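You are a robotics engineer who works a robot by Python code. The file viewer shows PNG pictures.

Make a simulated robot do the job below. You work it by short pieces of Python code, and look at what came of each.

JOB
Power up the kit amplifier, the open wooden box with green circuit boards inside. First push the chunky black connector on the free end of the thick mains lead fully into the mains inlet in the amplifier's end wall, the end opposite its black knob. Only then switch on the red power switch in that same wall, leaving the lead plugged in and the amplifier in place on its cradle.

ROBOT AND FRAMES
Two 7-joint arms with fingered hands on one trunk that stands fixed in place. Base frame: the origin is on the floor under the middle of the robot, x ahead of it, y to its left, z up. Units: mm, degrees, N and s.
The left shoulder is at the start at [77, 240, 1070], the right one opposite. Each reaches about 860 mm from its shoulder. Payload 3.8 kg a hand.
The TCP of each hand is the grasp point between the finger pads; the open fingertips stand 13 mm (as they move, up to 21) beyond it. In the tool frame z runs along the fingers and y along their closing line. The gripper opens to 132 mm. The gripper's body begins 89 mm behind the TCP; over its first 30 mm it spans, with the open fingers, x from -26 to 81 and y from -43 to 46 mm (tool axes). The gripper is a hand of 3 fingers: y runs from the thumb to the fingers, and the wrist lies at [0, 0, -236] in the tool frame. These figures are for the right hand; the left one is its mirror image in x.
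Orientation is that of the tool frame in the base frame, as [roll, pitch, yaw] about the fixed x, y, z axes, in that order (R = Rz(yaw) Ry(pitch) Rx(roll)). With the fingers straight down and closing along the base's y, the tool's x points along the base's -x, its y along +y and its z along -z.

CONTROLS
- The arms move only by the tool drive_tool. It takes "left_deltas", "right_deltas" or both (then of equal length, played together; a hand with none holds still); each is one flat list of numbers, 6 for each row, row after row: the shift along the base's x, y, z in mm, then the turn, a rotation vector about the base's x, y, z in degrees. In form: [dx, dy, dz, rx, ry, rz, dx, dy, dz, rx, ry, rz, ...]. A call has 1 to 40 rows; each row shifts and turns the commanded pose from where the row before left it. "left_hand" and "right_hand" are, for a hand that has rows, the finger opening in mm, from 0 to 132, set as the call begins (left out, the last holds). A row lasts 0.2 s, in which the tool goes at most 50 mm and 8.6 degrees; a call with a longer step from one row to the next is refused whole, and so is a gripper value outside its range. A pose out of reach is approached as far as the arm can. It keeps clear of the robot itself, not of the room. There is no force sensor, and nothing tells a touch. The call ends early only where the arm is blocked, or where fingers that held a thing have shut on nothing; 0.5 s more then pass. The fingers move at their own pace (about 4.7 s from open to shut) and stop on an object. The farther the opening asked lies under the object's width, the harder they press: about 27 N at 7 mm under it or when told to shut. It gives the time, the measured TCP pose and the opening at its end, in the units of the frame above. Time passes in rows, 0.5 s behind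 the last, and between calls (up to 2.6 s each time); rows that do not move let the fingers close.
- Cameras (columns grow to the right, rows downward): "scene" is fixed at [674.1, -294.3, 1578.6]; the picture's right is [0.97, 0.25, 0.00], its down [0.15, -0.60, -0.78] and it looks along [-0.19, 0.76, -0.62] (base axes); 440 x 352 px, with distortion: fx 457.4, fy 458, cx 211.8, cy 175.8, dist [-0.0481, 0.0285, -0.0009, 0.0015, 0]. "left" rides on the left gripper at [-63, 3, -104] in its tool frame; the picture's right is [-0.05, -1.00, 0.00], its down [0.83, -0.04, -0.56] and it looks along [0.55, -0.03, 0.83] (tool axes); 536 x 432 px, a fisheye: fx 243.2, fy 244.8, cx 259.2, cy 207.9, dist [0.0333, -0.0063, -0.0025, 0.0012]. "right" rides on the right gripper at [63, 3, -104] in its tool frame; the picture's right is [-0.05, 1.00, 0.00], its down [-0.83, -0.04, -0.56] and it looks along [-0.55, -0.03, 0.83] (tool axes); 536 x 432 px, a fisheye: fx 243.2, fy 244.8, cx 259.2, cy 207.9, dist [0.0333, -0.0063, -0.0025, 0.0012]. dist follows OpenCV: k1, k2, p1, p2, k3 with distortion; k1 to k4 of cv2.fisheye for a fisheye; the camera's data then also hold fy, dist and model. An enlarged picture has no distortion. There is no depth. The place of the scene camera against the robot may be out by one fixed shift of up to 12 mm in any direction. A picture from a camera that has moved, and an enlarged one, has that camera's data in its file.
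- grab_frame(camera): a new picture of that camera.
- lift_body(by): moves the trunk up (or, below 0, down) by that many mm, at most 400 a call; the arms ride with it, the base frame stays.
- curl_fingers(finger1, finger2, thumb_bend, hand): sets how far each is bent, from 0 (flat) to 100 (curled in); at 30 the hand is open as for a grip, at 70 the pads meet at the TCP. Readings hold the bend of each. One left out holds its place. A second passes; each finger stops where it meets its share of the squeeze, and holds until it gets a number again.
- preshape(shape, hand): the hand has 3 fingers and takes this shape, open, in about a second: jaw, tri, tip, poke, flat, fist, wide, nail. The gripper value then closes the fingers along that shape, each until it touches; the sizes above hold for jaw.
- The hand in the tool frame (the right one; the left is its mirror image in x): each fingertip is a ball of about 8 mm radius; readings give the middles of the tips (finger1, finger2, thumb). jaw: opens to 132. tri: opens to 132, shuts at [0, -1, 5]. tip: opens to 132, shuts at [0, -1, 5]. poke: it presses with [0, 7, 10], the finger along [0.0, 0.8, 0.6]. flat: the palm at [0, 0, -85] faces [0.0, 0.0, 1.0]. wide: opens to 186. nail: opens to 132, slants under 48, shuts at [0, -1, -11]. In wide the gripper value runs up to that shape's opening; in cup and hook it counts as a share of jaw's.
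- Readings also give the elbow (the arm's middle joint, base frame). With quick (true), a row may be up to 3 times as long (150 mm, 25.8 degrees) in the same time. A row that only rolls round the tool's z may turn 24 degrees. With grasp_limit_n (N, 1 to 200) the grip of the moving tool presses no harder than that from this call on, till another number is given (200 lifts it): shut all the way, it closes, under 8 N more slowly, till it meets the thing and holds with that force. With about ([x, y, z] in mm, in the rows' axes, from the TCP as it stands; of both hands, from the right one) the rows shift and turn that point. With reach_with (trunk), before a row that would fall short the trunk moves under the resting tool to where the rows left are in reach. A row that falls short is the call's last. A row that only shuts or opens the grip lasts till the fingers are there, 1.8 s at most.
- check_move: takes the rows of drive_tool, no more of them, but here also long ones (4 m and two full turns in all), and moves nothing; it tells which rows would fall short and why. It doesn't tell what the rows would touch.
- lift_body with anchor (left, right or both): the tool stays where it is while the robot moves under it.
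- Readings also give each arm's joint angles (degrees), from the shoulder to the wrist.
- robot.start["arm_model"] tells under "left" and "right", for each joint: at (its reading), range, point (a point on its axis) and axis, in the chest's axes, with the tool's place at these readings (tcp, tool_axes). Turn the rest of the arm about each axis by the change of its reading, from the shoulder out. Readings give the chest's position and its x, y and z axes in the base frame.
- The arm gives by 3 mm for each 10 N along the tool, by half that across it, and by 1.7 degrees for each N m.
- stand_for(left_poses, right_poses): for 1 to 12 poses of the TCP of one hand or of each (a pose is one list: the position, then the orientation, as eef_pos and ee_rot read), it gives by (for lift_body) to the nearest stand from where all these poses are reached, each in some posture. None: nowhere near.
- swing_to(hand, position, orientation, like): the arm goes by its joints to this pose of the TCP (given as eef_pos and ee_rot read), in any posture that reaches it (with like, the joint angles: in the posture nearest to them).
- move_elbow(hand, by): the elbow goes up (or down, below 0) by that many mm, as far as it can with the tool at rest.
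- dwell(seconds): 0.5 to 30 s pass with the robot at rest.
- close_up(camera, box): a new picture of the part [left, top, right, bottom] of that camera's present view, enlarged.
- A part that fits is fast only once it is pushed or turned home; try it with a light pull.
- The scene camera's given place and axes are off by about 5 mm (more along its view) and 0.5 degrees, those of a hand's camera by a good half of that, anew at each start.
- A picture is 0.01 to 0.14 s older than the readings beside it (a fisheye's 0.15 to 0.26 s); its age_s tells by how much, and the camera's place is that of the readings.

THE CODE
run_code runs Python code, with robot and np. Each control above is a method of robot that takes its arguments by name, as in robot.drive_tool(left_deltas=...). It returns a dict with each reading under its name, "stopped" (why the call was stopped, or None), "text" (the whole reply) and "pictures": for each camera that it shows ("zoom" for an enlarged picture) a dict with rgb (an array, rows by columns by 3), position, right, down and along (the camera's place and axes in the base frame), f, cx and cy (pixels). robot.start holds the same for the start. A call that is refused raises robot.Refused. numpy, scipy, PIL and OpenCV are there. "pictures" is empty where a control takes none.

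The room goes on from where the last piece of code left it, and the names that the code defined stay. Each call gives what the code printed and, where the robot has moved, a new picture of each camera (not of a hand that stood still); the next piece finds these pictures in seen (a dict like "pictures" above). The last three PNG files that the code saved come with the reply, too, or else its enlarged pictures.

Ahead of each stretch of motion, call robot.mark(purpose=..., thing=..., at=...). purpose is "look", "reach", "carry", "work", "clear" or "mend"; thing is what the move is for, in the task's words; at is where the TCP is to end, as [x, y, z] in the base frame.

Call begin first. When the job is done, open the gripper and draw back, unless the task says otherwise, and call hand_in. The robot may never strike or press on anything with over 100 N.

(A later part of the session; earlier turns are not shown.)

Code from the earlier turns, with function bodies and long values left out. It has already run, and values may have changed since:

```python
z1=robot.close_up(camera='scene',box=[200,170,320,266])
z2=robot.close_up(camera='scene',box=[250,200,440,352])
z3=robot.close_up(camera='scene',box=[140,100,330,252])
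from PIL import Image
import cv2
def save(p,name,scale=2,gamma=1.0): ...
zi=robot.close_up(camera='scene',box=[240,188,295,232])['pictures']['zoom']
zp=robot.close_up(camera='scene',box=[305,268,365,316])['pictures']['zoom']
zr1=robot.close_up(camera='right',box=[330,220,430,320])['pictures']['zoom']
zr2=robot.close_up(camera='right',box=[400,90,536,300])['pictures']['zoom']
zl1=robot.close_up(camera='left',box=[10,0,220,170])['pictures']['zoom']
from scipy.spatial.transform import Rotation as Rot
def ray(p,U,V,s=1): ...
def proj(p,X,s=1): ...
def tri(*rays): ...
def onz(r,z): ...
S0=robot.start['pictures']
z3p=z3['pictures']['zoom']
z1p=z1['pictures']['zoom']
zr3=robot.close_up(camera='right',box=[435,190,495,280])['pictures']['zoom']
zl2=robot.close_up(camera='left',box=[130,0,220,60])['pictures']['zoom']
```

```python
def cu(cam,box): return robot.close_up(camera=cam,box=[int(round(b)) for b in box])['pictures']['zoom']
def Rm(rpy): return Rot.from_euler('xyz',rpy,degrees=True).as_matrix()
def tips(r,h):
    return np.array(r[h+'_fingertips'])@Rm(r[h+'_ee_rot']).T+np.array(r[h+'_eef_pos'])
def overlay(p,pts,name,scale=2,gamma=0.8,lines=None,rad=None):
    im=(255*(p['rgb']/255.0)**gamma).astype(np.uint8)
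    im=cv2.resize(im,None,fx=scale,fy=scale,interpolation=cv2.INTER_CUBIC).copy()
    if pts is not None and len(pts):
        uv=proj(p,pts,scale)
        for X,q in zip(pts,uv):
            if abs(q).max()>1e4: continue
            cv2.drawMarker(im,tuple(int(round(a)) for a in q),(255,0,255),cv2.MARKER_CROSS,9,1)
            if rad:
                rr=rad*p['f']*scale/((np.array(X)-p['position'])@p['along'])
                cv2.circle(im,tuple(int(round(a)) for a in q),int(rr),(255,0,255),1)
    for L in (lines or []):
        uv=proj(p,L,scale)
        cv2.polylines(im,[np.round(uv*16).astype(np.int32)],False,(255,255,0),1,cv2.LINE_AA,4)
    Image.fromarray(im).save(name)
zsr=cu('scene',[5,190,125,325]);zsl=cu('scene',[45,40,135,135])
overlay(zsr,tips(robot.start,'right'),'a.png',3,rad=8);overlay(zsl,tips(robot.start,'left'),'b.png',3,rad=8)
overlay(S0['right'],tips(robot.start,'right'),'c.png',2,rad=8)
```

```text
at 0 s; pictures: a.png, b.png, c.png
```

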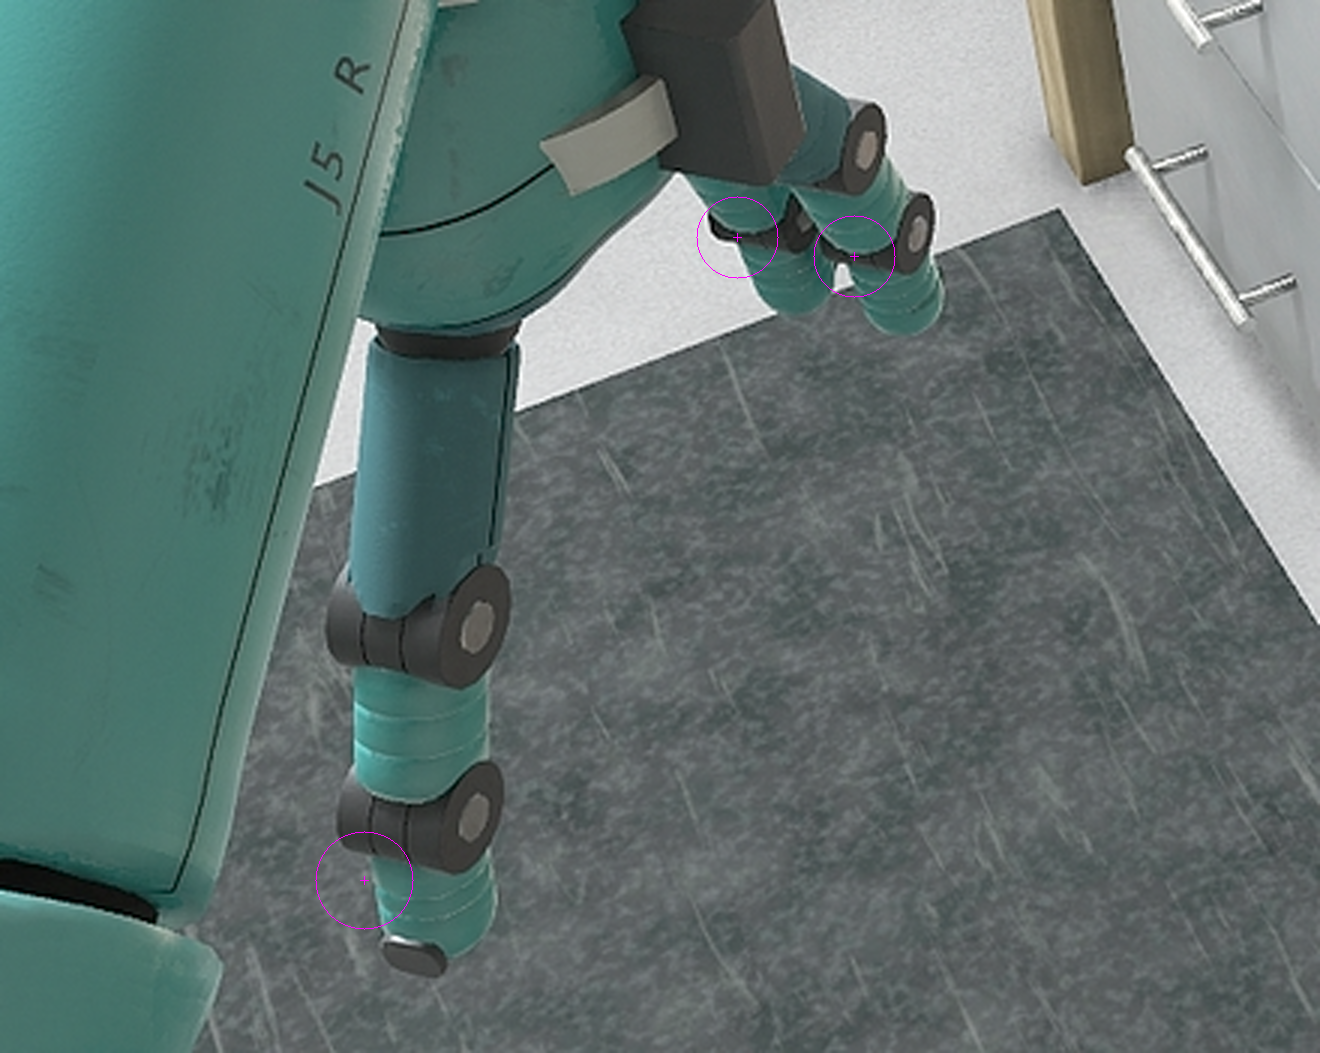

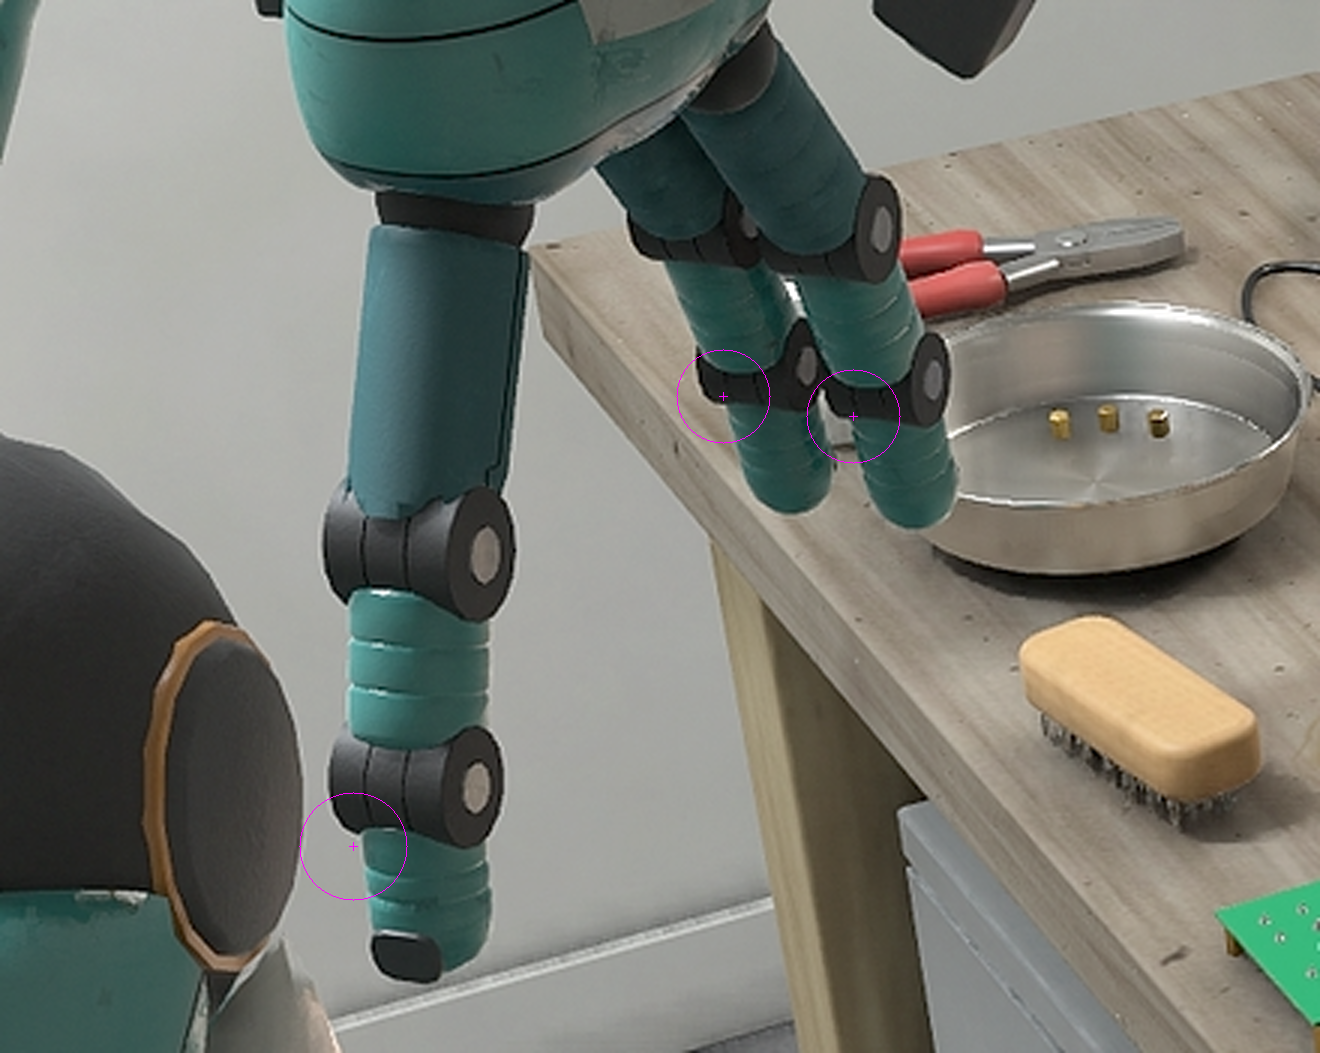

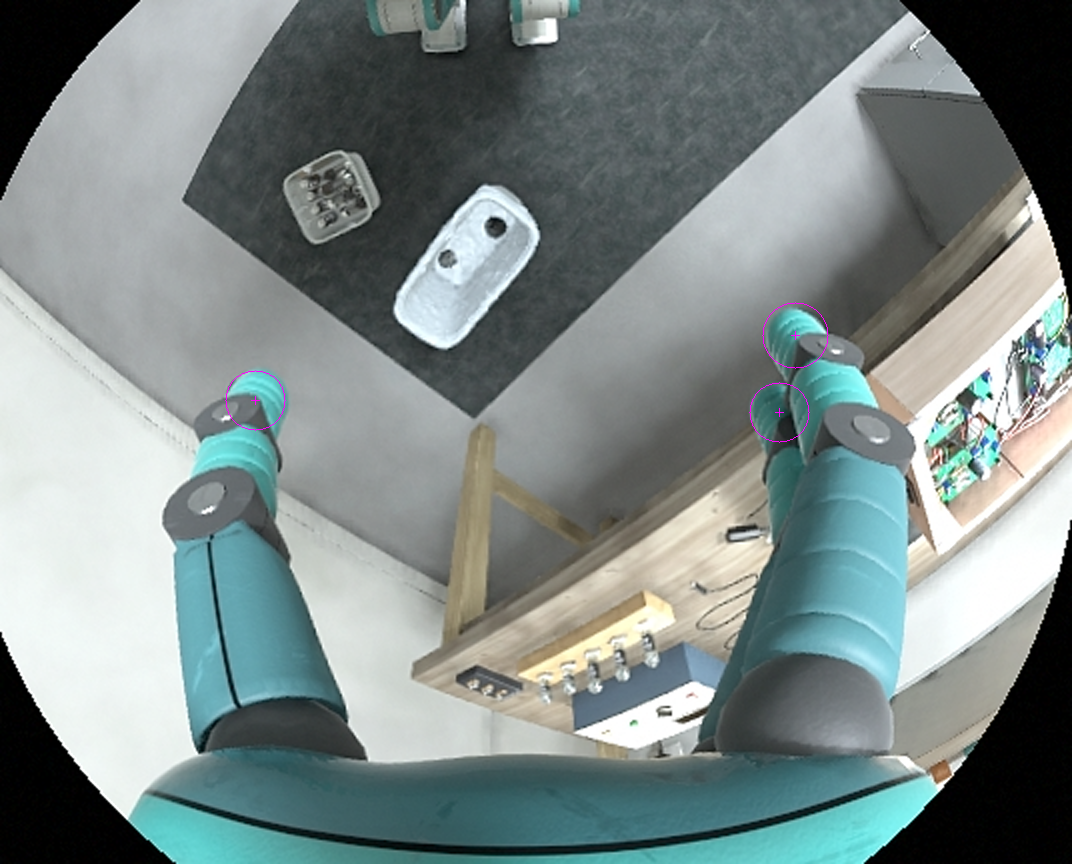

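```python
from scipy.optimize import least_squares
CAL={'scene':np.zeros(6),'right':np.zeros(6),'left':np.zeros(6)}
def cor(p,cam,c=None):
    c=CAL[cam] if c is None else c
    A=np.array([p['right'],p['down'],p['along']]).T
    U,_,Vt=np.linalg.svd(A);A=U@Vt
    B=A@Rot.from_rotvec(np.radians(c[3:])).as_matrix()
    q=dict(p);q['position']=np.array(p['position'])+A@c[:3];q['right'],q['down'],q['along']=B.T
    return q
OBS=[] # name,cam,pic,U,V,scale,sigma(px of saved)
def ob(n,cam,p,U,V,s,sig=2): OBS.append((n,cam,p,U,V,s,sig))
for n,a,b in [('spot',(576,651),(253,468)),('wire',(263,402),(379,372)),('pfbl',(365,567),(290,408)),('pbbl',(355,330),(421,397)),('pfls',(378,514),(304,433)),('pbls',(370,280),(437,422)),('pftl',(418,499),(307,458)),('pbtl',(408,264),(440,447)),('pftr',(470,505),(305,470)),('pbtr',(456,268),(437,460))]:
    ob(n,'scene',zp,*a,2,3);ob(n,'right',zr1,*b,2,2)
for n,a,b in [('cornerR',(1244,110),(548,929)),('jointL',(113,449),(302,246)),('plateTR',(835,316),(356,668)),('capL',(245,166),(819,186)),('standL',(307,95),(985,131)),('standR',(523,22),(1029,303))]:
    ob(n,'scene',z1p,*a,3,3);ob(n,'right',zr3,*b,2,3)
ob('capL','left',zl1,866,314,2,3)
ob('standLL','scene',z1p,39,175,3,3);ob('standLL','left',zl2,514,120,2,4)
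ob('standL','left',zl1,763,323,2,3)
ob('standR','left',zl1,628,136,2,3)
ob('footFL','scene',z3p,48,84,1,1);ob('footFL','left',zl1,694,848,2,4)
ob('probe','scene',z3p,77,44,1,1.5);ob('probe','left',zl1,474,917,2,4)
KNOWN={}
for h,z,uv in [('right',zsr,[(795,277),(902,296),(440,905)]),('left',zsl,[(912,484),(787,470),(432,915)])]:
    for i,(X,q) in enumerate(zip(tips(robot.start,h),uv)):
        KNOWN[h+str(i)]=X;ob(h+str(i),'scene',z,*q,3,7)
def BA(extra=None,verbose=True):
    names=sorted({o[0] for o in OBS if o[0] not in KNOWN})
    names=[n for n in names if sum(o[0]==n for o in OBS)>1]
    X0=[tri(*[ray(cor(o[2],o[1]),o[3],o[4],o[5]) for o in OBS if o[0]==n])[0] for n in names]
    cams=['scene','right','left']
    pri={'scene':np.array([8,8,10,.5,.5,.5]),'right':np.array([2.5,2.5,3,.3,.3,.3]),'left':np.array([2.5,2.5,3,.3,.3,.3])}
    use=[o for o in OBS if o[0] in KNOWN or o[0] in names]
    def res(x):
        C={c:x[6*i:6*i+6] for i,c in enumerate(cams)}
        P=dict(zip(names,x[18:].reshape(-1,3)));P.update(KNOWN)
        r=[];cache={}
        for n,cam,p,U,V,s,sig in use:
            if id(p) not in cache: cache[id(p)]=cor(p,cam,C[cam])
            r+=list((proj(cache[id(p)],P[n],s)[0]-[U,V])/sig)
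        for c in cams: r+=list(C[c]/pri[c])
        if extra: r+=list(extra(P))
        return np.array(r)
    x0=np.r_[np.concatenate([CAL[c] for c in cams]),np.ravel(X0)]
    so=least_squares(res,x0)
    for i,c in enumerate(cams): CAL[c]=so.x[6*i:6*i+6]
    P=dict(zip(names,so.x[18:].reshape(-1,3)))
    sd=np.sqrt(np.diag(np.linalg.inv(so.jac.T@so.jac)))
    if verbose:
        print(CAL,'cost',so.cost, sd[:18])
        for i,n in enumerate(names): print(n,P[n],sd[18+3*i:21+3*i])
        for i,o in enumerate(use):
            if abs(so.fun[2*i:2*i+2]).max()>1.5: print('big',o[0],o[1],so.fun[2*i:2*i+2])
    return P
P=BA(lambda P:[(P['cornerR'][2]-P['jointL'][2])/0.7,(P['standL'][2]-P['standLL'][2])/0.7,(P['probe'][2]-3-P['spot'][2])/2,(P['footFL'][2]-4-P['cornerR'][2])/1.5])
```

```text
{'scene': array([ -6.31,  -5.35, -11.59,   0.25,  -0.09,   0.04]), 'right': array([-2.26, -1.06, -0.5 ,  0.03,  0.01,  0.13]), 'left': array([-1.16,  0.05, -1.91,  0.12,  0.  , -0.19])} cost 8.613743532663651 [3.34 3.11 2.94 0.22 0.23 0.18 1.76 1.94 1.82 0.2  0.19 0.2  2.18 1.95
 2.18 0.25 0.24 0.24]
capL [496.86 464.16 942.41] [1.47 2.97 2.6 ]
cornerR [691.77 518.13 954.76] [2.01 3.43 2.62]
footFL [307.37 595.43 958.63] [2.31 4.25 2.98]
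jointL [495.15 364.67 955.02] [1.35 2.41 2.53]
pbbl [759.08 342.56 806.06] [2.61 2.97 3.6 ]
pbls [759.51 343.39 816.5 ] [2.58 2.94 3.53]
pbtl [763.95 342.47 822.82] [2.58 2.93 3.5 ]
pbtr [770.69 343.53 822.51] [2.62 2.96 3.52]
pfbl [762.51 301.3  805.85] [2.63 2.79 3.61]
pfls [762.49 302.01 816.8 ] [2.59 2.76 3.54]
pftl [767.05 301.27 822.97] [2.59 2.76 3.51]
pftr [774.21 302.69 821.95] [2.64 2.78 3.53]
plateTR [619.42 451.5  939.79] [1.73 3.03 2.74]
probe [227.72 915.66 808.61] [3.81 7.6  4.24]
spot [791.74 294.78 805.5 ] [2.79 2.84 3.69]
standL [499.19 513.21 924.58] [1.55 3.34 2.73]
standLL [450.98 472.46 924.77] [1.54 3.01 2.73]
standR [539.06 548.85 924.85] [1.63 3.62 2.85]
wire [746.87 326.42 805.9 ] [2.55 2.86 3.58]
at 0 s; pictures: none, as the robot has not moved
```

```python
def sr(p,U,V,s,cam='scene'): return ray(cor(p,cam),U,V,s)
cL=onz(sr(z1p,155,503,3),954.9);cR=onz(sr(z1p,1244,110,3),954.9)
ew=(cR-cL)/np.linalg.norm(cR-cL);ez=np.array([0,0,1.]);nin=np.cross(ez,ew)
print(cL,cR,np.linalg.norm(cR-cL),ew,nin,np.degrees(np.arctan2(ew[1],ew[0])))
def onpl(r,X,n):
    o,d=r;return o+d*((X-o)@n)/(d@n)
def W(X): return np.array([(X-cL)@ew,-(X-cL)@nin,X[2]])
print('box bottom',[W(onpl(sr(z1p,*q,3),cL,nin)) for q in [(155,769),(1201,367)]])
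for off in (0,2):
  print('plate',off,[W(onpl(sr(zi,*q,2),cL-off*nin,nin)) for q in [(282,281),(580,176),(558,363),(271,472)]])
for off in (4,6,8,10):
  print('shroud',off,[W(onpl(sr(zi,*q,2),cL-off*nin,nin)) for q in [(427,285),(561,238),(548,367),(416,415)]])
  print('pins',off,[W(onpl(sr(zi,*q,2),cL-off*nin,nin)) for q in [(458,349),(493,304),(520,325)]])
  print('switch',off,[W(onpl(sr(zi,*q,2),cL-off*nin,nin)) for q in [(338,343),(411,320),(387,405),(320,428)]])
print('cradle',[W(onz(sr(z1p,*q,3),806)) for q in [(423,802),(519,921),(1046,709)]])
for q in [(365,567),(487,583),(355,330)]: print(onz(sr(zp,*q,2),806))
z2p=z2['pictures']['zoom']
print('lead',[onz(sr(z2p,*q,1),812) for q in [(192,190),(180,163),(150,140),(131,105),(140,70),(180,50),(220,58),(270,85),(330,116),(380,121),(439,101)]])
zs5=cu('scene',[250,205,360,293]);save(zs5,'a.png',3,0.6)
zs6=cu('scene',[330,190,440,278]);save(zs6,'b.png',3,0.8)
zs7=cu('scene',[254,198,282,220]);save(zs7,'c.png',2,0.5)
```

```text
[506.33 351.51 954.9 ] [691.92 517.61 954.9 ] 249.06204800716745 [0.75 0.67 0.  ] [-0.67  0.75  0.  ] 41.82912913624948
box bottom [array([  0.11,   0.  , 884.48]), array([249.63,  -0.  , 885.01])]
plate 0 [array([104.73,   0.  , 939.16]), array([152.29,  -0.  , 938.4 ]), array([152.18,  -0.  , 904.05]), array([105.48,  -0.  , 903.88])]
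plate 2 [array([103.32,   2.  , 941.34]), array([150.72,   2.  , 940.59]), array([150.61,   2.  , 906.35]), array([104.07,   2.  , 906.19])]
shroud 4 [array([125.57,   4.  , 932.91]), array([147.14,   4.  , 932.44]), array([147.4 ,   4.  , 908.61]), array([125.87,   4.  , 908.95])]
pins 4 [array([131.81,   4.  , 918.61]), array([136.9 ,   4.  , 924.71]), array([141.83,   4.  , 918.77])]
switch 4 [array([111.83,   4.  , 928.21]), array([123.49,   4.  , 927.45]), array([120.86,   4.  , 912.98]), array([110.1 ,   4.  , 913.39])]
shroud 6 [array([124.09,   6.  , 935.13]), array([145.58,   6.  , 934.67]), array([145.84,   6.  , 910.92]), array([124.38,   6.  , 911.25])]
pins 6 [array([130.3 ,   6.  , 920.88]), array([135.37,   6.  , 926.96]), array([140.29,   6.  , 921.04])]
switch 6 [array([110.39,   6.  , 930.45]), array([122.01,   6.  , 929.69]), array([119.39,   6.  , 915.27]), array([108.67,   6.  , 915.68])]
shroud 8 [array([122.6 ,   8.  , 937.36]), array([144.02,   8.  , 936.89]), array([144.28,   8.  , 913.22]), array([122.89,   8.  , 913.56])]
pins 8 [array([128.79,   8.  , 923.15]), array([133.85,   8.  , 929.21]), array([138.75,   8.  , 923.31])]
switch 8 [array([108.95,   8.  , 932.69]), array([120.53,   8.  , 931.93]), array([117.92,   8.  , 917.56]), array([107.23,   8.  , 917.97])]
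shroud 10 [array([121.11,  10.  , 939.58]), array([142.46,  10.  , 939.12]), array([142.72,  10.  , 915.53]), array([121.4 ,  10.  , 915.86])]
pins 10 [array([127.28,  10.  , 925.42]), array([132.32,  10.  , 931.46]), array([137.21,  10.  , 925.58])]
switch 10 [array([107.51,  10.  , 934.93]), array([119.05,  10.  , 934.17]), array([116.44,  10.  , 919.85]), array([105.8 ,  10.  , 920.25])]
cradle [array([ 81.17, -31.23, 806.  ]), array([ 81.95,   7.11, 806.  ]), array([214.95,   7.75, 806.  ])]
[762.49 301.17 806.  ]
[779.24 302.68 806.  ]
[759.05 342.41 806.  ]
lead [array([766.48, 359.59, 812.  ]), array([753.99, 389.44, 812.  ]), array([724.12, 411.38, 812.  ]), array([702.08, 453.37, 812.  ]), array([706.86, 505.67, 812.  ]), array([745.91, 546.49, 812.  ]), array([787.69, 544.54, 812.  ]), array([838.58, 516.69, 812.  ]), array([896.09, 487.22, 812.  ]), array([943.86, 492.49, 812.  ]), array([1004.36,  535.62,  812.  ])]
at 0 s; pictures: a.png, b.png, c.png
```

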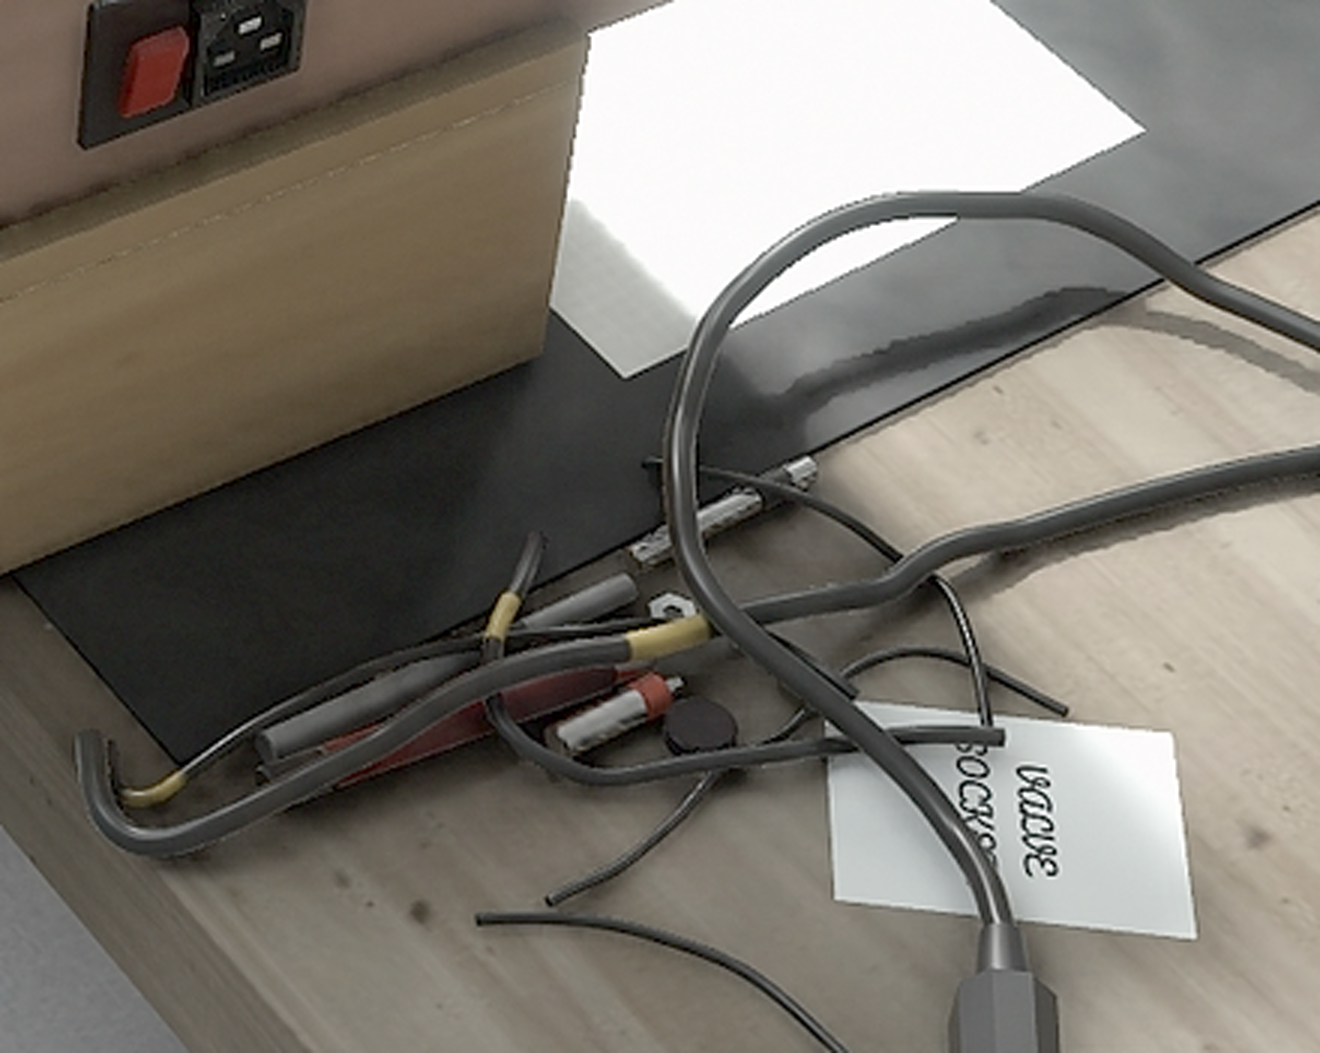

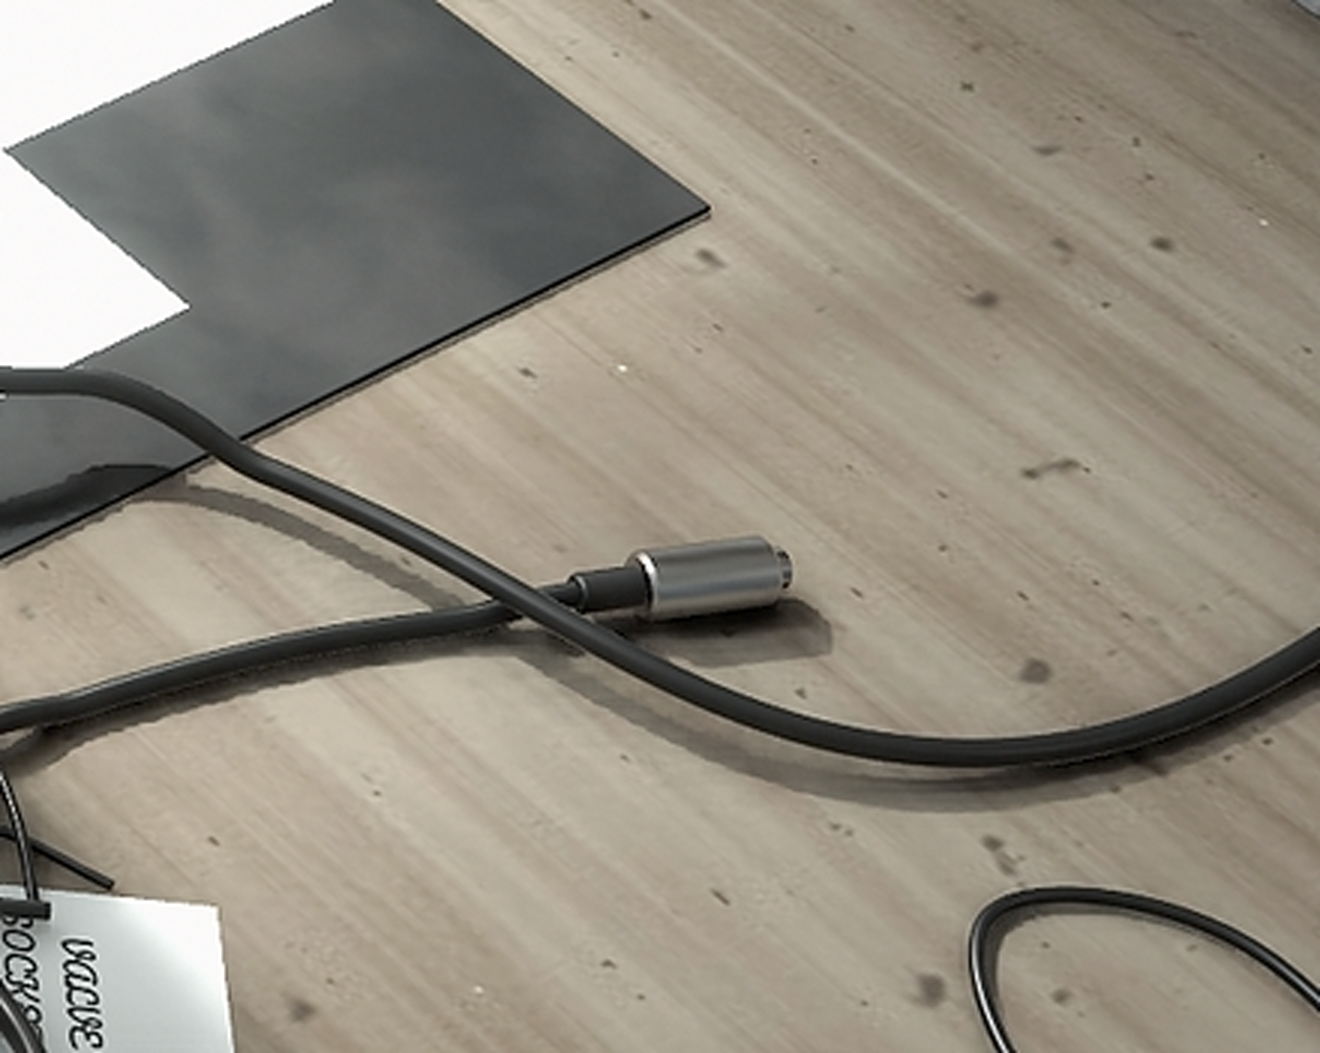

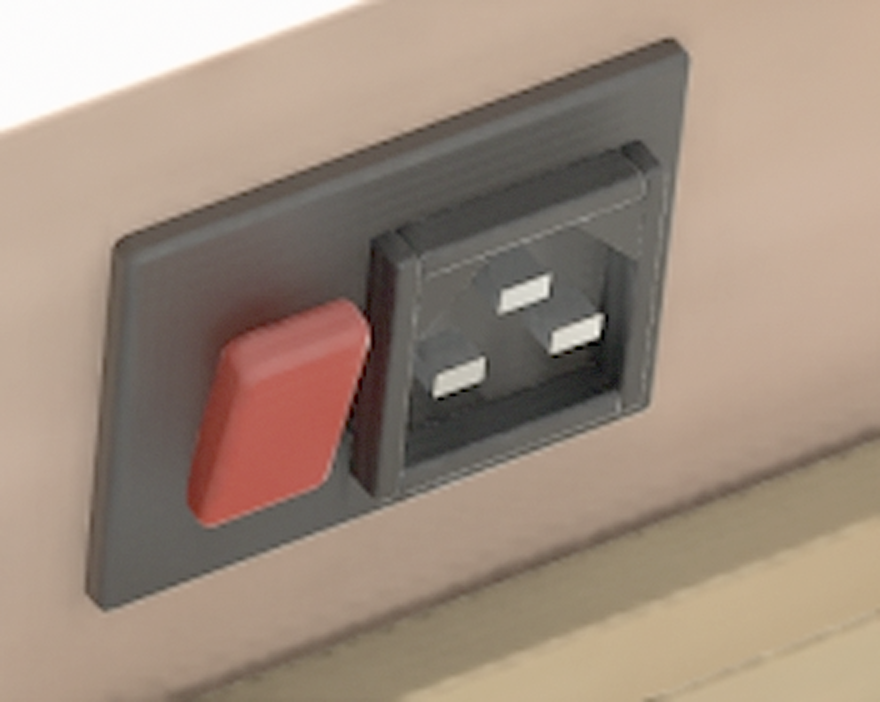

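```python
def Rdown(head,tilt=0,roll=0):
    # tool x heading; tilt>0: tool z leans toward tool +x; roll>0: tool z leans toward tool +y
    x=np.array([np.cos(np.radians(head)),np.sin(np.radians(head)),0]);z=np.array([0,0,-1.]);y=np.cross(z,x)
    return np.array([x,y,z]).T@Rot.from_euler('y',tilt,degrees=True).as_matrix()@Rot.from_euler('x',-roll,degrees=True).as_matrix()
def rpy(R): return Rot.from_matrix(R).as_euler('xyz',degrees=True)
def pose(p,R): return [float(a) for a in np.r_[p,rpy(R)]]
def B(w,o,z): return np.r_[(cL+w*ew-o*nin)[:2],z]
pg=np.array([768.6,329,820]);Rg=Rdown(-85.2)
pi_=B(134.5,28,929);Ri=Rdown(131.8)
for ps in ([pose(pg,Rg)],[pose(pi_,Ri)],[pose(pg,Rg),pose(pg+[0,0,110],Rg),pose(B(134.5,70,930),Ri),pose(pi_,Ri)]):
    print(robot.stand_for(left_poses=ps)['text'])
    print('R',robot.stand_for(right_poses=ps)['text'])
st=robot.start
def delta(p0,R0,p1,R1): return np.r_[np.array(p1)-p0,np.degrees(Rot.from_matrix(R1@R0.T).as_rotvec())]
p0=np.array(st['left_eef_pos']);R0=Rm(st['left_ee_rot'])
wps=[(p0,R0),(pg+[-100,0,250],Rdown(-110)),(pg+[0,0,100],Rg),(pg,Rg),(pg+[0,0,100],Rg),(B(134.5,70,930),Ri),(pi_,Ri)]
rows=np.array([delta(*wps[i],*wps[i+1]) for i in range(len(wps)-1)])
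print(robot.check_move(left_deltas=rows.ravel().tolist())['text'])
```

```text
by: None
R by: None
by: 0.0
R by: None
by: None
R by: None
left hand would fall short: row 1, 2, 3, 4, 5, 6 (row 1: joint 2 at its end (1 is at the shoulder); short by 126.0 mm and 22.0 degrees; another posture of the arm reaches the last pose; with reach_with the robot looks for a place from which the rows are in reach)
left fingertips at the last pose, as now bent (base frame): [[689.0, 461.0, 922.0], [673.0, 478.0, 922.0], [570.0, 370.0, 923.0]]
at 0 s; pictures: scene
```

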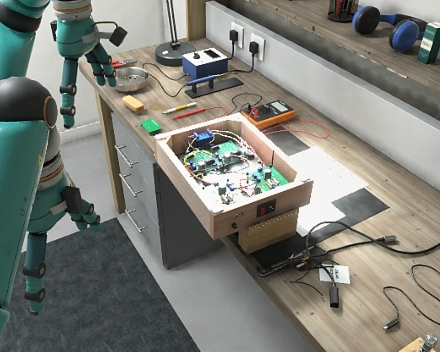

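```python
for head in (-85.2,94.8):
  for lean in (5,10,15,20,25,30,40):
    roll=-lean if head<0 else lean
    R=Rdown(head,0,roll)
    print(head,lean,R[:,2],'L',robot.stand_for(left_poses=[pose(pg,R)])['text'],'R',robot.stand_for(right_poses=[pose(pg,R)])['text'])
AM=robot.start['arm_model']
def FK(q,h='left',chest=None,full=False):
    m=AM[h];R=np.eye(3);t=np.zeros(3);pts=[]
    for i in range(7):
        a=np.array(m['axis'][i]);a=a/np.linalg.norm(a);p=np.array(m['point'][i])
        pts.append(R@p+t)
        Ri_=Rot.from_rotvec(a*np.radians(q[i]-m['at'][i])).as_matrix()
        t=R@(p-Ri_@p)+t;R=R@Ri_
    cp,cA=chest
    pos=cp+cA@(R@np.array(m['tcp'])+t);Rt=cA@R@np.array(m['tool_axes']).T
    return (pos,Rt,np.array(pts)@cA.T+cp) if full else (pos,Rt)
def chest(r): return np.array(r['chest position']),np.array(r['chest axes']).T
for h in ('left','right'): print(FK(st[h+'_joint angles'],h,chest(st),True))
```

```text
-85.2 5 [ 0.09  0.01 -1.  ] L by: None R by: None
-85.2 10 [ 0.17  0.01 -0.98] L by: None R by: None
-85.2 15 [ 0.26  0.02 -0.97] L by: None R by: None
-85.2 20 [ 0.34  0.03 -0.94] L by: None R by: None
-85.2 25 [ 0.42  0.04 -0.91] L by: -100.0 R by: None
-85.2 30 [ 0.5   0.04 -0.87] L by: -100.0 R by: None
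-85.2 40 [ 0.64  0.05 -0.77] L by: -100.0 R by: None
94.8 5 [ 0.09  0.01 -1.  ] L by: None R by: None
94.8 10 [ 0.17  0.01 -0.98] L by: None R by: None
94.8 15 [ 0.26  0.02 -0.97] L by: None R by: None
94.8 20 [ 0.34  0.03 -0.94] L by: None R by: None
94.8 25 [ 0.42  0.04 -0.91] L by: -100.0 R by: None
94.8 30 [ 0.5   0.04 -0.87] L by: -100.0 R by: None
94.8 40 [ 0.64  0.05 -0.77] L by: -100.0 R by: None
(array([ 280.68,  338.19, 1196.21]), array([[-1., -0., -0.],
       [-0.,  1., -0.],
       [ 0., -0., -1.]]), array([[  57.36,  174.11, 1069.95],
       [  76.12,  240.52, 1070.04],
       [  66.57,  316.6 , 1128.95],
       [  65.34,  483.19, 1284.1 ],
       [ 135.86,  450.3 , 1346.44],
       [ 280.78,  338.19, 1432.57],
       [ 280.7 ,  338.19, 1377.61]]))
(array([ 367.13,   54.95, 1106.78]), array([[-1., -0., -0.],
       [-0.,  1., -0.],
       [ 0., -0., -1.]]), array([[  57.5 , -173.69, 1069.95],
       [  85.41, -232.58, 1092.75],
       [ 177.19, -233.81, 1123.11],
       [ 387.64, -210.33, 1206.87],
       [ 400.17, -125.13, 1257.02],
       [ 367.42,   55.15, 1343.1 ],
       [ 367.41,   55.13, 1288.09]]))
at 0 s; pictures: scene
```

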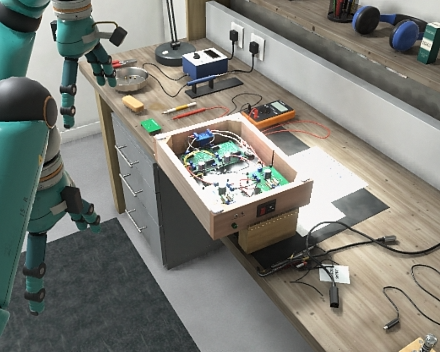

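```python
from scipy.optimize import minimize
rng_=np.array(AM['left']['range'])
def IK(p,R,q0,ch,h='left',w=0.02):
    lo,hi=np.array(AM[h]['range']).T
    def f(q):
        a,b=FK(q,h,ch);return np.r_[a-p,3*np.degrees(Rot.from_matrix(b@R.T).as_rotvec()),w*(q-q0)]
    s=least_squares(f,np.clip(q0,lo+.01,hi-.01),bounds=(lo,hi));return s.x,np.linalg.norm(s.fun[:3]),np.linalg.norm(s.fun[3:6])/3
ch0=chest(st);q0=np.array(st['left_joint angles'])
for lean in (15,20,22,25,30,35):
    print(lean,IK(pg,Rdown(-85.2,0,-lean),np.array([100,30,0,30,0,60,0.]),ch0))
for lean in (21,22,23,24):
    print(lean,robot.stand_for(left_poses=[pose(pg,Rdown(-85.2,0,-lean))])['text'])
for z in (900,820,740,660,580):
    lo,hi=600,900;b=None
    for i in range(6):
        m=(lo+hi)/2;r=robot.stand_for(left_poses=[pose([m,329,z],Rdown(-85.2))])['by']
        if r is None: hi=m
        else: lo=m;b=r
    print(z,lo,b)
```

```text
15 (array([108.87,  36.72, -81.97,  10.92, -82.1 ,  69.75,   2.47]), np.float64(2.2430427612444275), np.float64(0.9701487996271777))
20 (array([105.2 ,  47.6 , -76.41,  34.46, -91.97,  65.51,  15.94]), np.float64(0.013843834646501779), np.float64(0.009072072898691913))
22 (array([103.42,  50.16, -73.88,  40.42, -95.84,  64.15,  19.62]), np.float64(0.014174493442414492), np.float64(0.009762278860389639))
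25 (array([ 100.5 ,   52.91,  -69.8 ,   47.43, -101.59,   62.56,   24.09]), np.float64(0.014474724412491929), np.float64(0.010637088568164898))
30 (array([  94.98,   55.72,  -62.4 ,   56.38, -111.11,   60.76,   29.88]), np.float64(0.014777852165738055), np.float64(0.011857716286903464))
35 (array([  88.91,   56.9 ,  -54.62,   63.31, -120.45,   59.56,   34.13]), np.float64(0.01501346023301955), np.float64(0.012872524470533738))
21 by: None
22 by: None
23 by: None
24 by: -100.0
900 656.25 0.0
820 670.3125 -100.0
740 689.0625 -200.0
660 712.5 -300.0
580 726.5625 -300.0
at 0 s; pictures: scene
```

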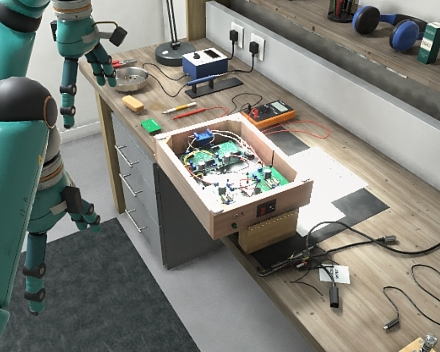

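```python
def chk(wps,r=None,h='left'):
    r=r or st
    w=[(np.array(r[h+'_eef_pos']),Rm(r[h+'_ee_rot']))]+wps
    rows=np.array([delta(*w[i],*w[i+1]) for i in range(len(w)-1)])
    return robot.check_move(**{h+'_deltas':rows.ravel().tolist()})['text'].split('\n')[0]
for lean in (0,6,9,12,15):
    s=0.8*lean
    Rg=Rdown(-85.2,0,-lean);Ri=Rdown(131.8,0,-lean)
    print(lean,'pick',chk([(pg+Rg[:,1]*s+[0,0,4],Rg)]))
    print(lean,'ins',chk([(pi_+Ri[:,1]*s,Ri)]))
    print(IK(pi_+Ri[:,1]*s,Ri,np.array([100,50,-70,30,-90,60,-100.]),ch0),IK(B(134.5,50,929)+Ri[:,1]*s,Ri,np.array([100,50,-70,30,-90,60,-100.]),ch0))
for x in (500,600,650,680,700,720):
    print(x,chk([(np.array([x,240,900]),Rdown(-120))]))
    print('  R',chk([(np.array([x,-200,900]),Rdown(180))],h='right'))
```

```text
0 pick left hand would fall short: row 1 (row 1: joint 2 at its end (1 is at the shoulder); short by 234.0 mm and 36.0 degrees; no clear posture reaches the last pose from here; it does with the tool turned by [3.0, -30.0, 0.0] degrees about the base axes; with reach_with the robot looks for a place from which the rows are in reach)
0 ins left hand would fall short: row 1 (row 1: joint 2 at its end (1 is at the shoulder); short by 35.0 mm and 4.0 degrees; another posture of the arm reaches the last pose; with reach_with the robot looks for a place from which the rows are in reach)
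(array([ 109.39,   70.93,  -72.02,   55.84,  -84.96,   96.41, -127.9 ]), np.float64(0.004236645774190351), np.float64(0.0012519736221140705)) (array([ 110.77,   66.91,  -72.56,   51.42,  -85.65,   96.64, -128.22]), np.float64(0.0034372853179928183), np.float64(0.0012954865488716265))
6 pick left hand would fall short: row 1 (row 1: joint 2 at its end (1 is at the shoulder); short by 206.0 mm and 32.0 degrees; no clear posture reaches the last pose from here; it does with the tool turned by [3.0, -30.0, 0.0] degrees about the base axes; with reach_with the robot looks for a place from which the rows are in reach)
6 ins left hand would fall short: row 1 (row 1: joint 2 at its end (1 is at the shoulder); short by 59.0 mm and 6.0 degrees; another posture of the arm reaches the last pose; with reach_with the robot looks for a place from which the rows are in reach)
(array([ 110.6 ,   64.57,  -71.47,   40.4 ,  -83.83,  101.61, -136.4 ]), np.float64(0.0033276883233567074), np.float64(0.0028035997434570268)) (array([ 112.29,   59.52,  -71.88,   33.57,  -85.07,  101.88, -138.08]), np.float64(0.006571668956177465), np.float64(0.0045292912212230715))
9 pick left hand would fall short: row 1 (row 1: joint 2 at its end (1 is at the shoulder); short by 191.0 mm and 29.0 degrees; no clear posture reaches the last pose from here; it does with the tool turned by [3.0, -30.0, 0.0] degrees about the base axes; with reach_with the robot looks for a place from which the rows are in reach)
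9 ins left hand would fall short: row 1 (row 1: joint 2 at its end (1 is at the shoulder); short by 74.0 mm and 8.0 degrees; another posture of the arm reaches the last pose; with reach_with the robot looks for a place from which the rows are in reach)
(array([ 111.93,   59.44,  -71.3 ,   28.53,  -84.72,  104.58, -142.8 ]), np.float64(0.011776003651297207), np.float64(0.006900566540956999)) (array([ 115.19,   50.04,  -71.95,   12.11,  -87.94,  104.86, -149.72]), np.float64(0.3280264059421736), np.float64(0.14695499111451887))
12 pick left hand would fall short: row 1 (row 1: joint 2 at its end (1 is at the shoulder); short by 172.0 mm and 27.0 degrees; the last pose is in reach with the trunk moved by -50.0 mm; with reach_with the robot looks for a place from which the rows are in reach)
12 ins left hand would fall short: row 1 (row 1: joint 2 at its end (1 is at the shoulder); short by 86.0 mm and 9.0 degrees; no clear posture reaches the last pose from here; it does with the tool turned by [10.0, -11.0, 0.0] degrees about the base axes; with reach_with the robot looks for a place from which the rows are in reach)
(array([ 114.56,   51.85,  -73.3 ,   11.09,  -85.69,  106.58, -152.35]), np.float64(2.0805702335467755), np.float64(0.9142850315430052)) (array([ 115.37,   50.08,  -75.64,   10.98,  -83.39,  104.93, -150.56]), np.float64(4.9998189684380225), np.float64(2.2104315964415244))
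15 pick left hand would fall short: row 1 (row 1: joint 2 at its end (1 is at the shoulder); short by 157.0 mm and 25.0 degrees; another posture of the arm reaches the last pose; with reach_with the robot looks for a place from which the rows are in reach)
15 ins left hand would fall short: row 1 (row 1: joint 2 at its end (1 is at the shoulder); short by 95.0 mm and 11.0 degrees; no clear posture reaches the last pose from here; it does with the tool turned by [20.0, -22.0, 0.0] degrees about the base axes; with reach_with the robot looks for a place from which the rows are in reach)
(array([ 114.52,   52.27,  -76.63,   10.96,  -81.34,  106.68, -152.59]), np.float64(6.827069454230482), np.float64(2.987596970493573)) (array([ 115.21,   50.55,  -78.  ,   10.94,  -79.86,  105.1 , -150.76]), np.float64(9.671497938925482), np.float64(4.2631895802252675))
500 every row is in reach
  R every row is in reach
600 left hand would fall short: row 1 (row 1: joint 2 at its end (1 is at the shoulder); short by 72.0 mm and 10.0 degrees; another posture of the arm reaches the last pose; with reach_with the robot looks for a place from which the rows are in reach)
  R every row is in reach
650 left hand would fall short: row 1 (row 1: joint 2 at its end (1 is at the shoulder); short by 128.0 mm and 16.0 degrees; another posture of the arm reaches the last pose; with reach_with the robot looks for a place from which the rows are in reach)
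  R every row is in reach
680 left hand would fall short: row 1 (row 1: joint 2 at its end (1 is at the shoulder); short by 160.0 mm and 19.0 degrees; another posture of the arm reaches the last pose; with reach_with the robot looks for a place from which the rows are in reach)
  R every row is in reach
700 left hand would fall short: row 1 (row 1: joint 2 at its end (1 is at the shoulder); short by 182.0 mm and 20.0 degrees; another posture of the arm reaches the last pose; with reach_with the robot looks for a place from which the rows are in reach)
  R every row is in reach
720 left hand would fall short: row 1 (row 1: joint 2 at its end (1 is at the shoulder); short by 203.0 mm and 23.0 degrees; no clear posture reaches the last pose from here; it does with the tool turned by [4.0, -14.0, 0.0] degrees about the base axes; with reach_with the robot looks for a place from which the rows are in reach)
  R right hand would fall short: row 1 (row 1: the arm is stretched; short by 17.0 mm and 0.0 degrees; no clear posture reaches the last pose from here; it does with the tool turned by [0.0, -15.0, 0.0] degrees about the base axes; with reach_with the robot looks for a place from which the rows are in reach)
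at 0 s; pictures: scene
```

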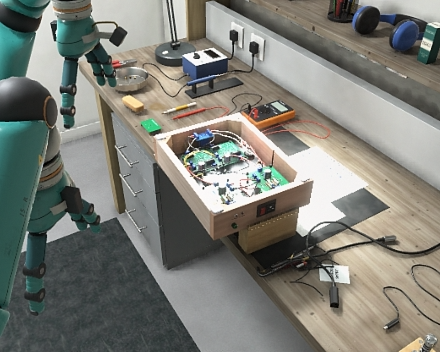

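```python
m=AM['left']
Sc=tri(*[(np.array(m['point'][i]),np.array(m['axis'][i])/np.linalg.norm(m['axis'][i])) for i in range(3)]);print(Sc)
Sc=Sc[0]
def shoulder(ch): return ch[0]+ch[1]@Sc
for e in (5,11,15,20,25,30,35,40,50):
    p,R=FK([100,50,-70,e,-90,60,0],'left',ch0);print(e,np.linalg.norm(p-236*R[:,2]-shoulder(ch0)))
print('wire',[onz(sr(zs5,*q,3),807) for q in [(478,918),(600,920),(700,950),(780,1000),(835,1050)]])
ph=np.array([742,329,1030.]);Rh=Rdown(-85.2,0,-20)
for seed in ([100,60,-70,40,-90,70,10],[110,55,-45,40,-110,70,10],[120,50,-90,40,-70,70,10]):
    qh,e1,e2=IK(ph,Rh,np.array(seed,float),ch0);print(qh,e1,e2,FK(qh,'left',ch0,True)[2][3])
qh=IK(ph,Rh,np.array([100,60,-70,40,-90,70,10.]),ch0)[0]
for t in np.linspace(0,1,9):
    p,R,J=FK(q0+(qh-q0)*t,'left',ch0,True);print(p,R[:,2],J[3])
```

```text
(array([ 30.53, 241.43,  13.26]), [12.8, 8.0, 5.8])
5 630.9331131834888
11 632.2730986596206
15 632.2063920729736
20 631.0430192547913
25 628.6818566090195
30 625.1274468491475
35 620.3866271260279
40 614.4685171776069
50 599.1482206676037
wire [array([675.69, 344.2 , 807.  ]), array([697.01, 349.14, 807.  ]), array([715.01, 346.81, 807.  ]), array([729.69, 339.21, 807.  ]), array([739.86, 330.67, 807.  ])]
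[122.69  54.62 -71.73  38.84 -94.19  86.92  16.41] 0.001983418043173866 0.001470828159402052 [ 375.96  354.03 1168.82]
[ 116.77   51.77  -51.04   38.59 -111.11   93.13   14.99] 0.0012304418819689502 0.001090171024980727 [ 383.13  349.31 1146.02]
[130.18  55.38 -94.86  38.9  -75.92  80.02  15.82] 0.0015616450688230555 0.0006301830752145134 [ 369.35  350.45 1194.4 ]
[ 280.68  338.19 1196.21] [-0. -0. -1.] [  65.34  483.19 1284.1 ]
[ 337.43  380.67 1191.83] [ 0.13 -0.2  -0.97] [  86.    515.73 1240.73]
[ 399.72  416.44 1171.11] [ 0.21 -0.34 -0.92] [ 119.96  534.51 1199.68]
[ 466.47  436.17 1136.42] [ 0.26 -0.42 -0.87] [ 164.26  538.22 1165.51]
[ 533.91  435.48 1094.5 ] [ 0.27 -0.45 -0.85] [ 214.62  526.58 1141.79]
[ 597.25  416.63 1054.03] [ 0.26 -0.42 -0.87] [ 265.93  500.31 1130.59]
[ 653.14  387.17 1023.9 ] [ 0.26 -0.33 -0.91] [ 312.94  461.09 1132.39]
[ 701.07  356.03 1012.91] [ 0.28 -0.17 -0.95] [ 350.87  411.34 1145.99]
[ 742.  329. 1030.] [ 0.34  0.03 -0.94] [ 375.96  354.03 1168.82]
at 0 s; pictures: none, as the robot has not moved
```

```python
robot.mark(purpose='reach',thing='black mains connector',at=[768,329,822])
r=robot.swing_to(hand='left',position=ph.tolist(),orientation=rpy(Rh).tolist(),like=qh.tolist())
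print(r['text'])
if r['stopped'] is None:
    r=robot.lift_body(by=-100);print(r['text'])
```

```text
time: 3.4
left_eef_pos: [742.1, 329.7, 1029.4]
left_ee_rot: [-160.3, 0.2, -85.1]
left_opening: 131.7
left_shape: jaw
left_bend: [30.0, 30.0, 30.0]
left_fingertips: [[-12.3, 74.1, 5.1], [11.5, 74.0, 4.3], [-0.5, -74.9, 4.1]]
left_joint angles: [121.5, 54.5, -69.3, 39.0, -96.2, 87.7, 16.5]
left_elbow: [378.7, 352.9, 1167.8]
right_eef_pos: [367.5, 55.1, 1108.3]
right_ee_rot: [179.9, 0.0, 180.0]
right_opening: 131.9
right_shape: jaw
right_bend: [30.0, 30.0, 30.0]
right_fingertips: [[12.0, 73.8, 4.7], [-12.2, 74.6, 4.7], [-0.2, -75.4, 3.8]]
right_joint angles: [132.6, 29.7, -50.2, 92.0, 110.9, -115.3, 10.4]
right_elbow: [385.7, -210.6, 1207.1]
trunk travel left (down, up): [-380.0, 102.0]
chest position: [38.8, -0.3, 1080.8]
chest axes: [[0.898, -0.0001, -0.4399], [0.0001, 1.0, -0.0002], [0.4399, 0.0001, 0.898]]
time: 5.7
left_eef_pos: [742.9, 328.7, 930.7]
left_ee_rot: [-160.0, 0.0, -85.1]
left_opening: 131.7
left_shape: jaw
left_bend: [30.0, 30.0, 30.0]
left_fingertips: [[-12.3, 74.1, 5.1], [11.5, 74.0, 4.3], [-0.5, -74.9, 4.1]]
left_joint angles: [125.8, 61.2, -64.1, 50.5, -99.9, 90.6, 21.8]
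left_elbow: [384.8, 380.9, 1054.4]
right_eef_pos: [367.4, 55.7, 1007.0]
right_ee_rot: [179.9, 0.0, -179.9]
right_opening: 131.9
right_shape: jaw
right_bend: [30.0, 30.0, 30.0]
right_fingertips: [[12.0, 73.8, 4.7], [-12.2, 74.6, 4.7], [-0.2, -75.4, 3.8]]
right_joint angles: [140.2, 30.8, -50.6, 95.2, 112.5, -115.2, 14.6]
right_elbow: [405.4, -208.4, 1108.2]
trunk travel left (down, up): [-280.0, 202.0]
chest position: [58.2, -0.3, 982.9]
chest axes: [[0.8326, 0.0, -0.5539], [0.0, 1.0, 0.0], [0.5539, 0.0, 0.8326]]
at 6 s; pictures: scene, right, left
```

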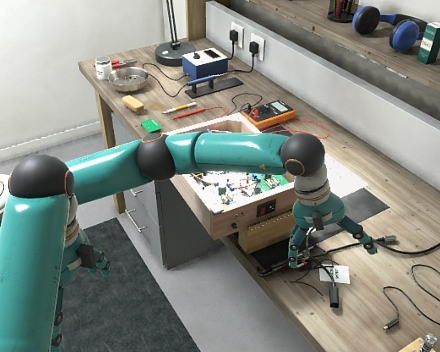

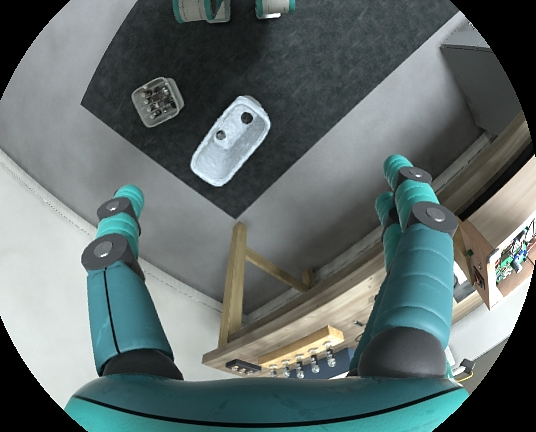

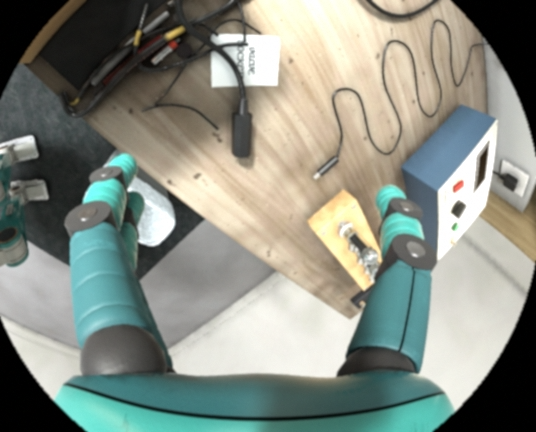

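```python
r1=r
zl3=cu('left',[192,75,292,175]);save(zl3,'a.png',2,0.6)
zr4=cu('right',[463,255,498,295]);save(zr4,'b.png',2,0.55)
zs8=cu('scene',[280,205,390,293]);overlay(cor(zs8,'scene'),tips(r,'left'),'c.png',3,rad=8)
print(proj(cor(zs8,'scene'),tips(r,'left'),3))
for n in P:
    if n[0]=='p' and len(n)==4 or n in('spot','wire'): print(n,proj(cor(zl3,'left'),P[n],2))
```

```text
[[ 163.18  600.2 ]
 [ 159.01  704.81]
 [1094.49  541.99]]
pbbl [[476.43 498.17]]
pbls [[510.36 515.42]]
pbtl [[574.56 545.23]]
pbtr [[643.96 536.61]]
pfbl [[477.86 902.57]]
pfls [[505.43 935.62]]
pftl [[564.12 965.44]]
pftr [[628.97 947.87]]
spot [[722.45 955.89]]
wire [[343.82 660.88]]
at 6 s; pictures: a.png, b.png, c.png
```

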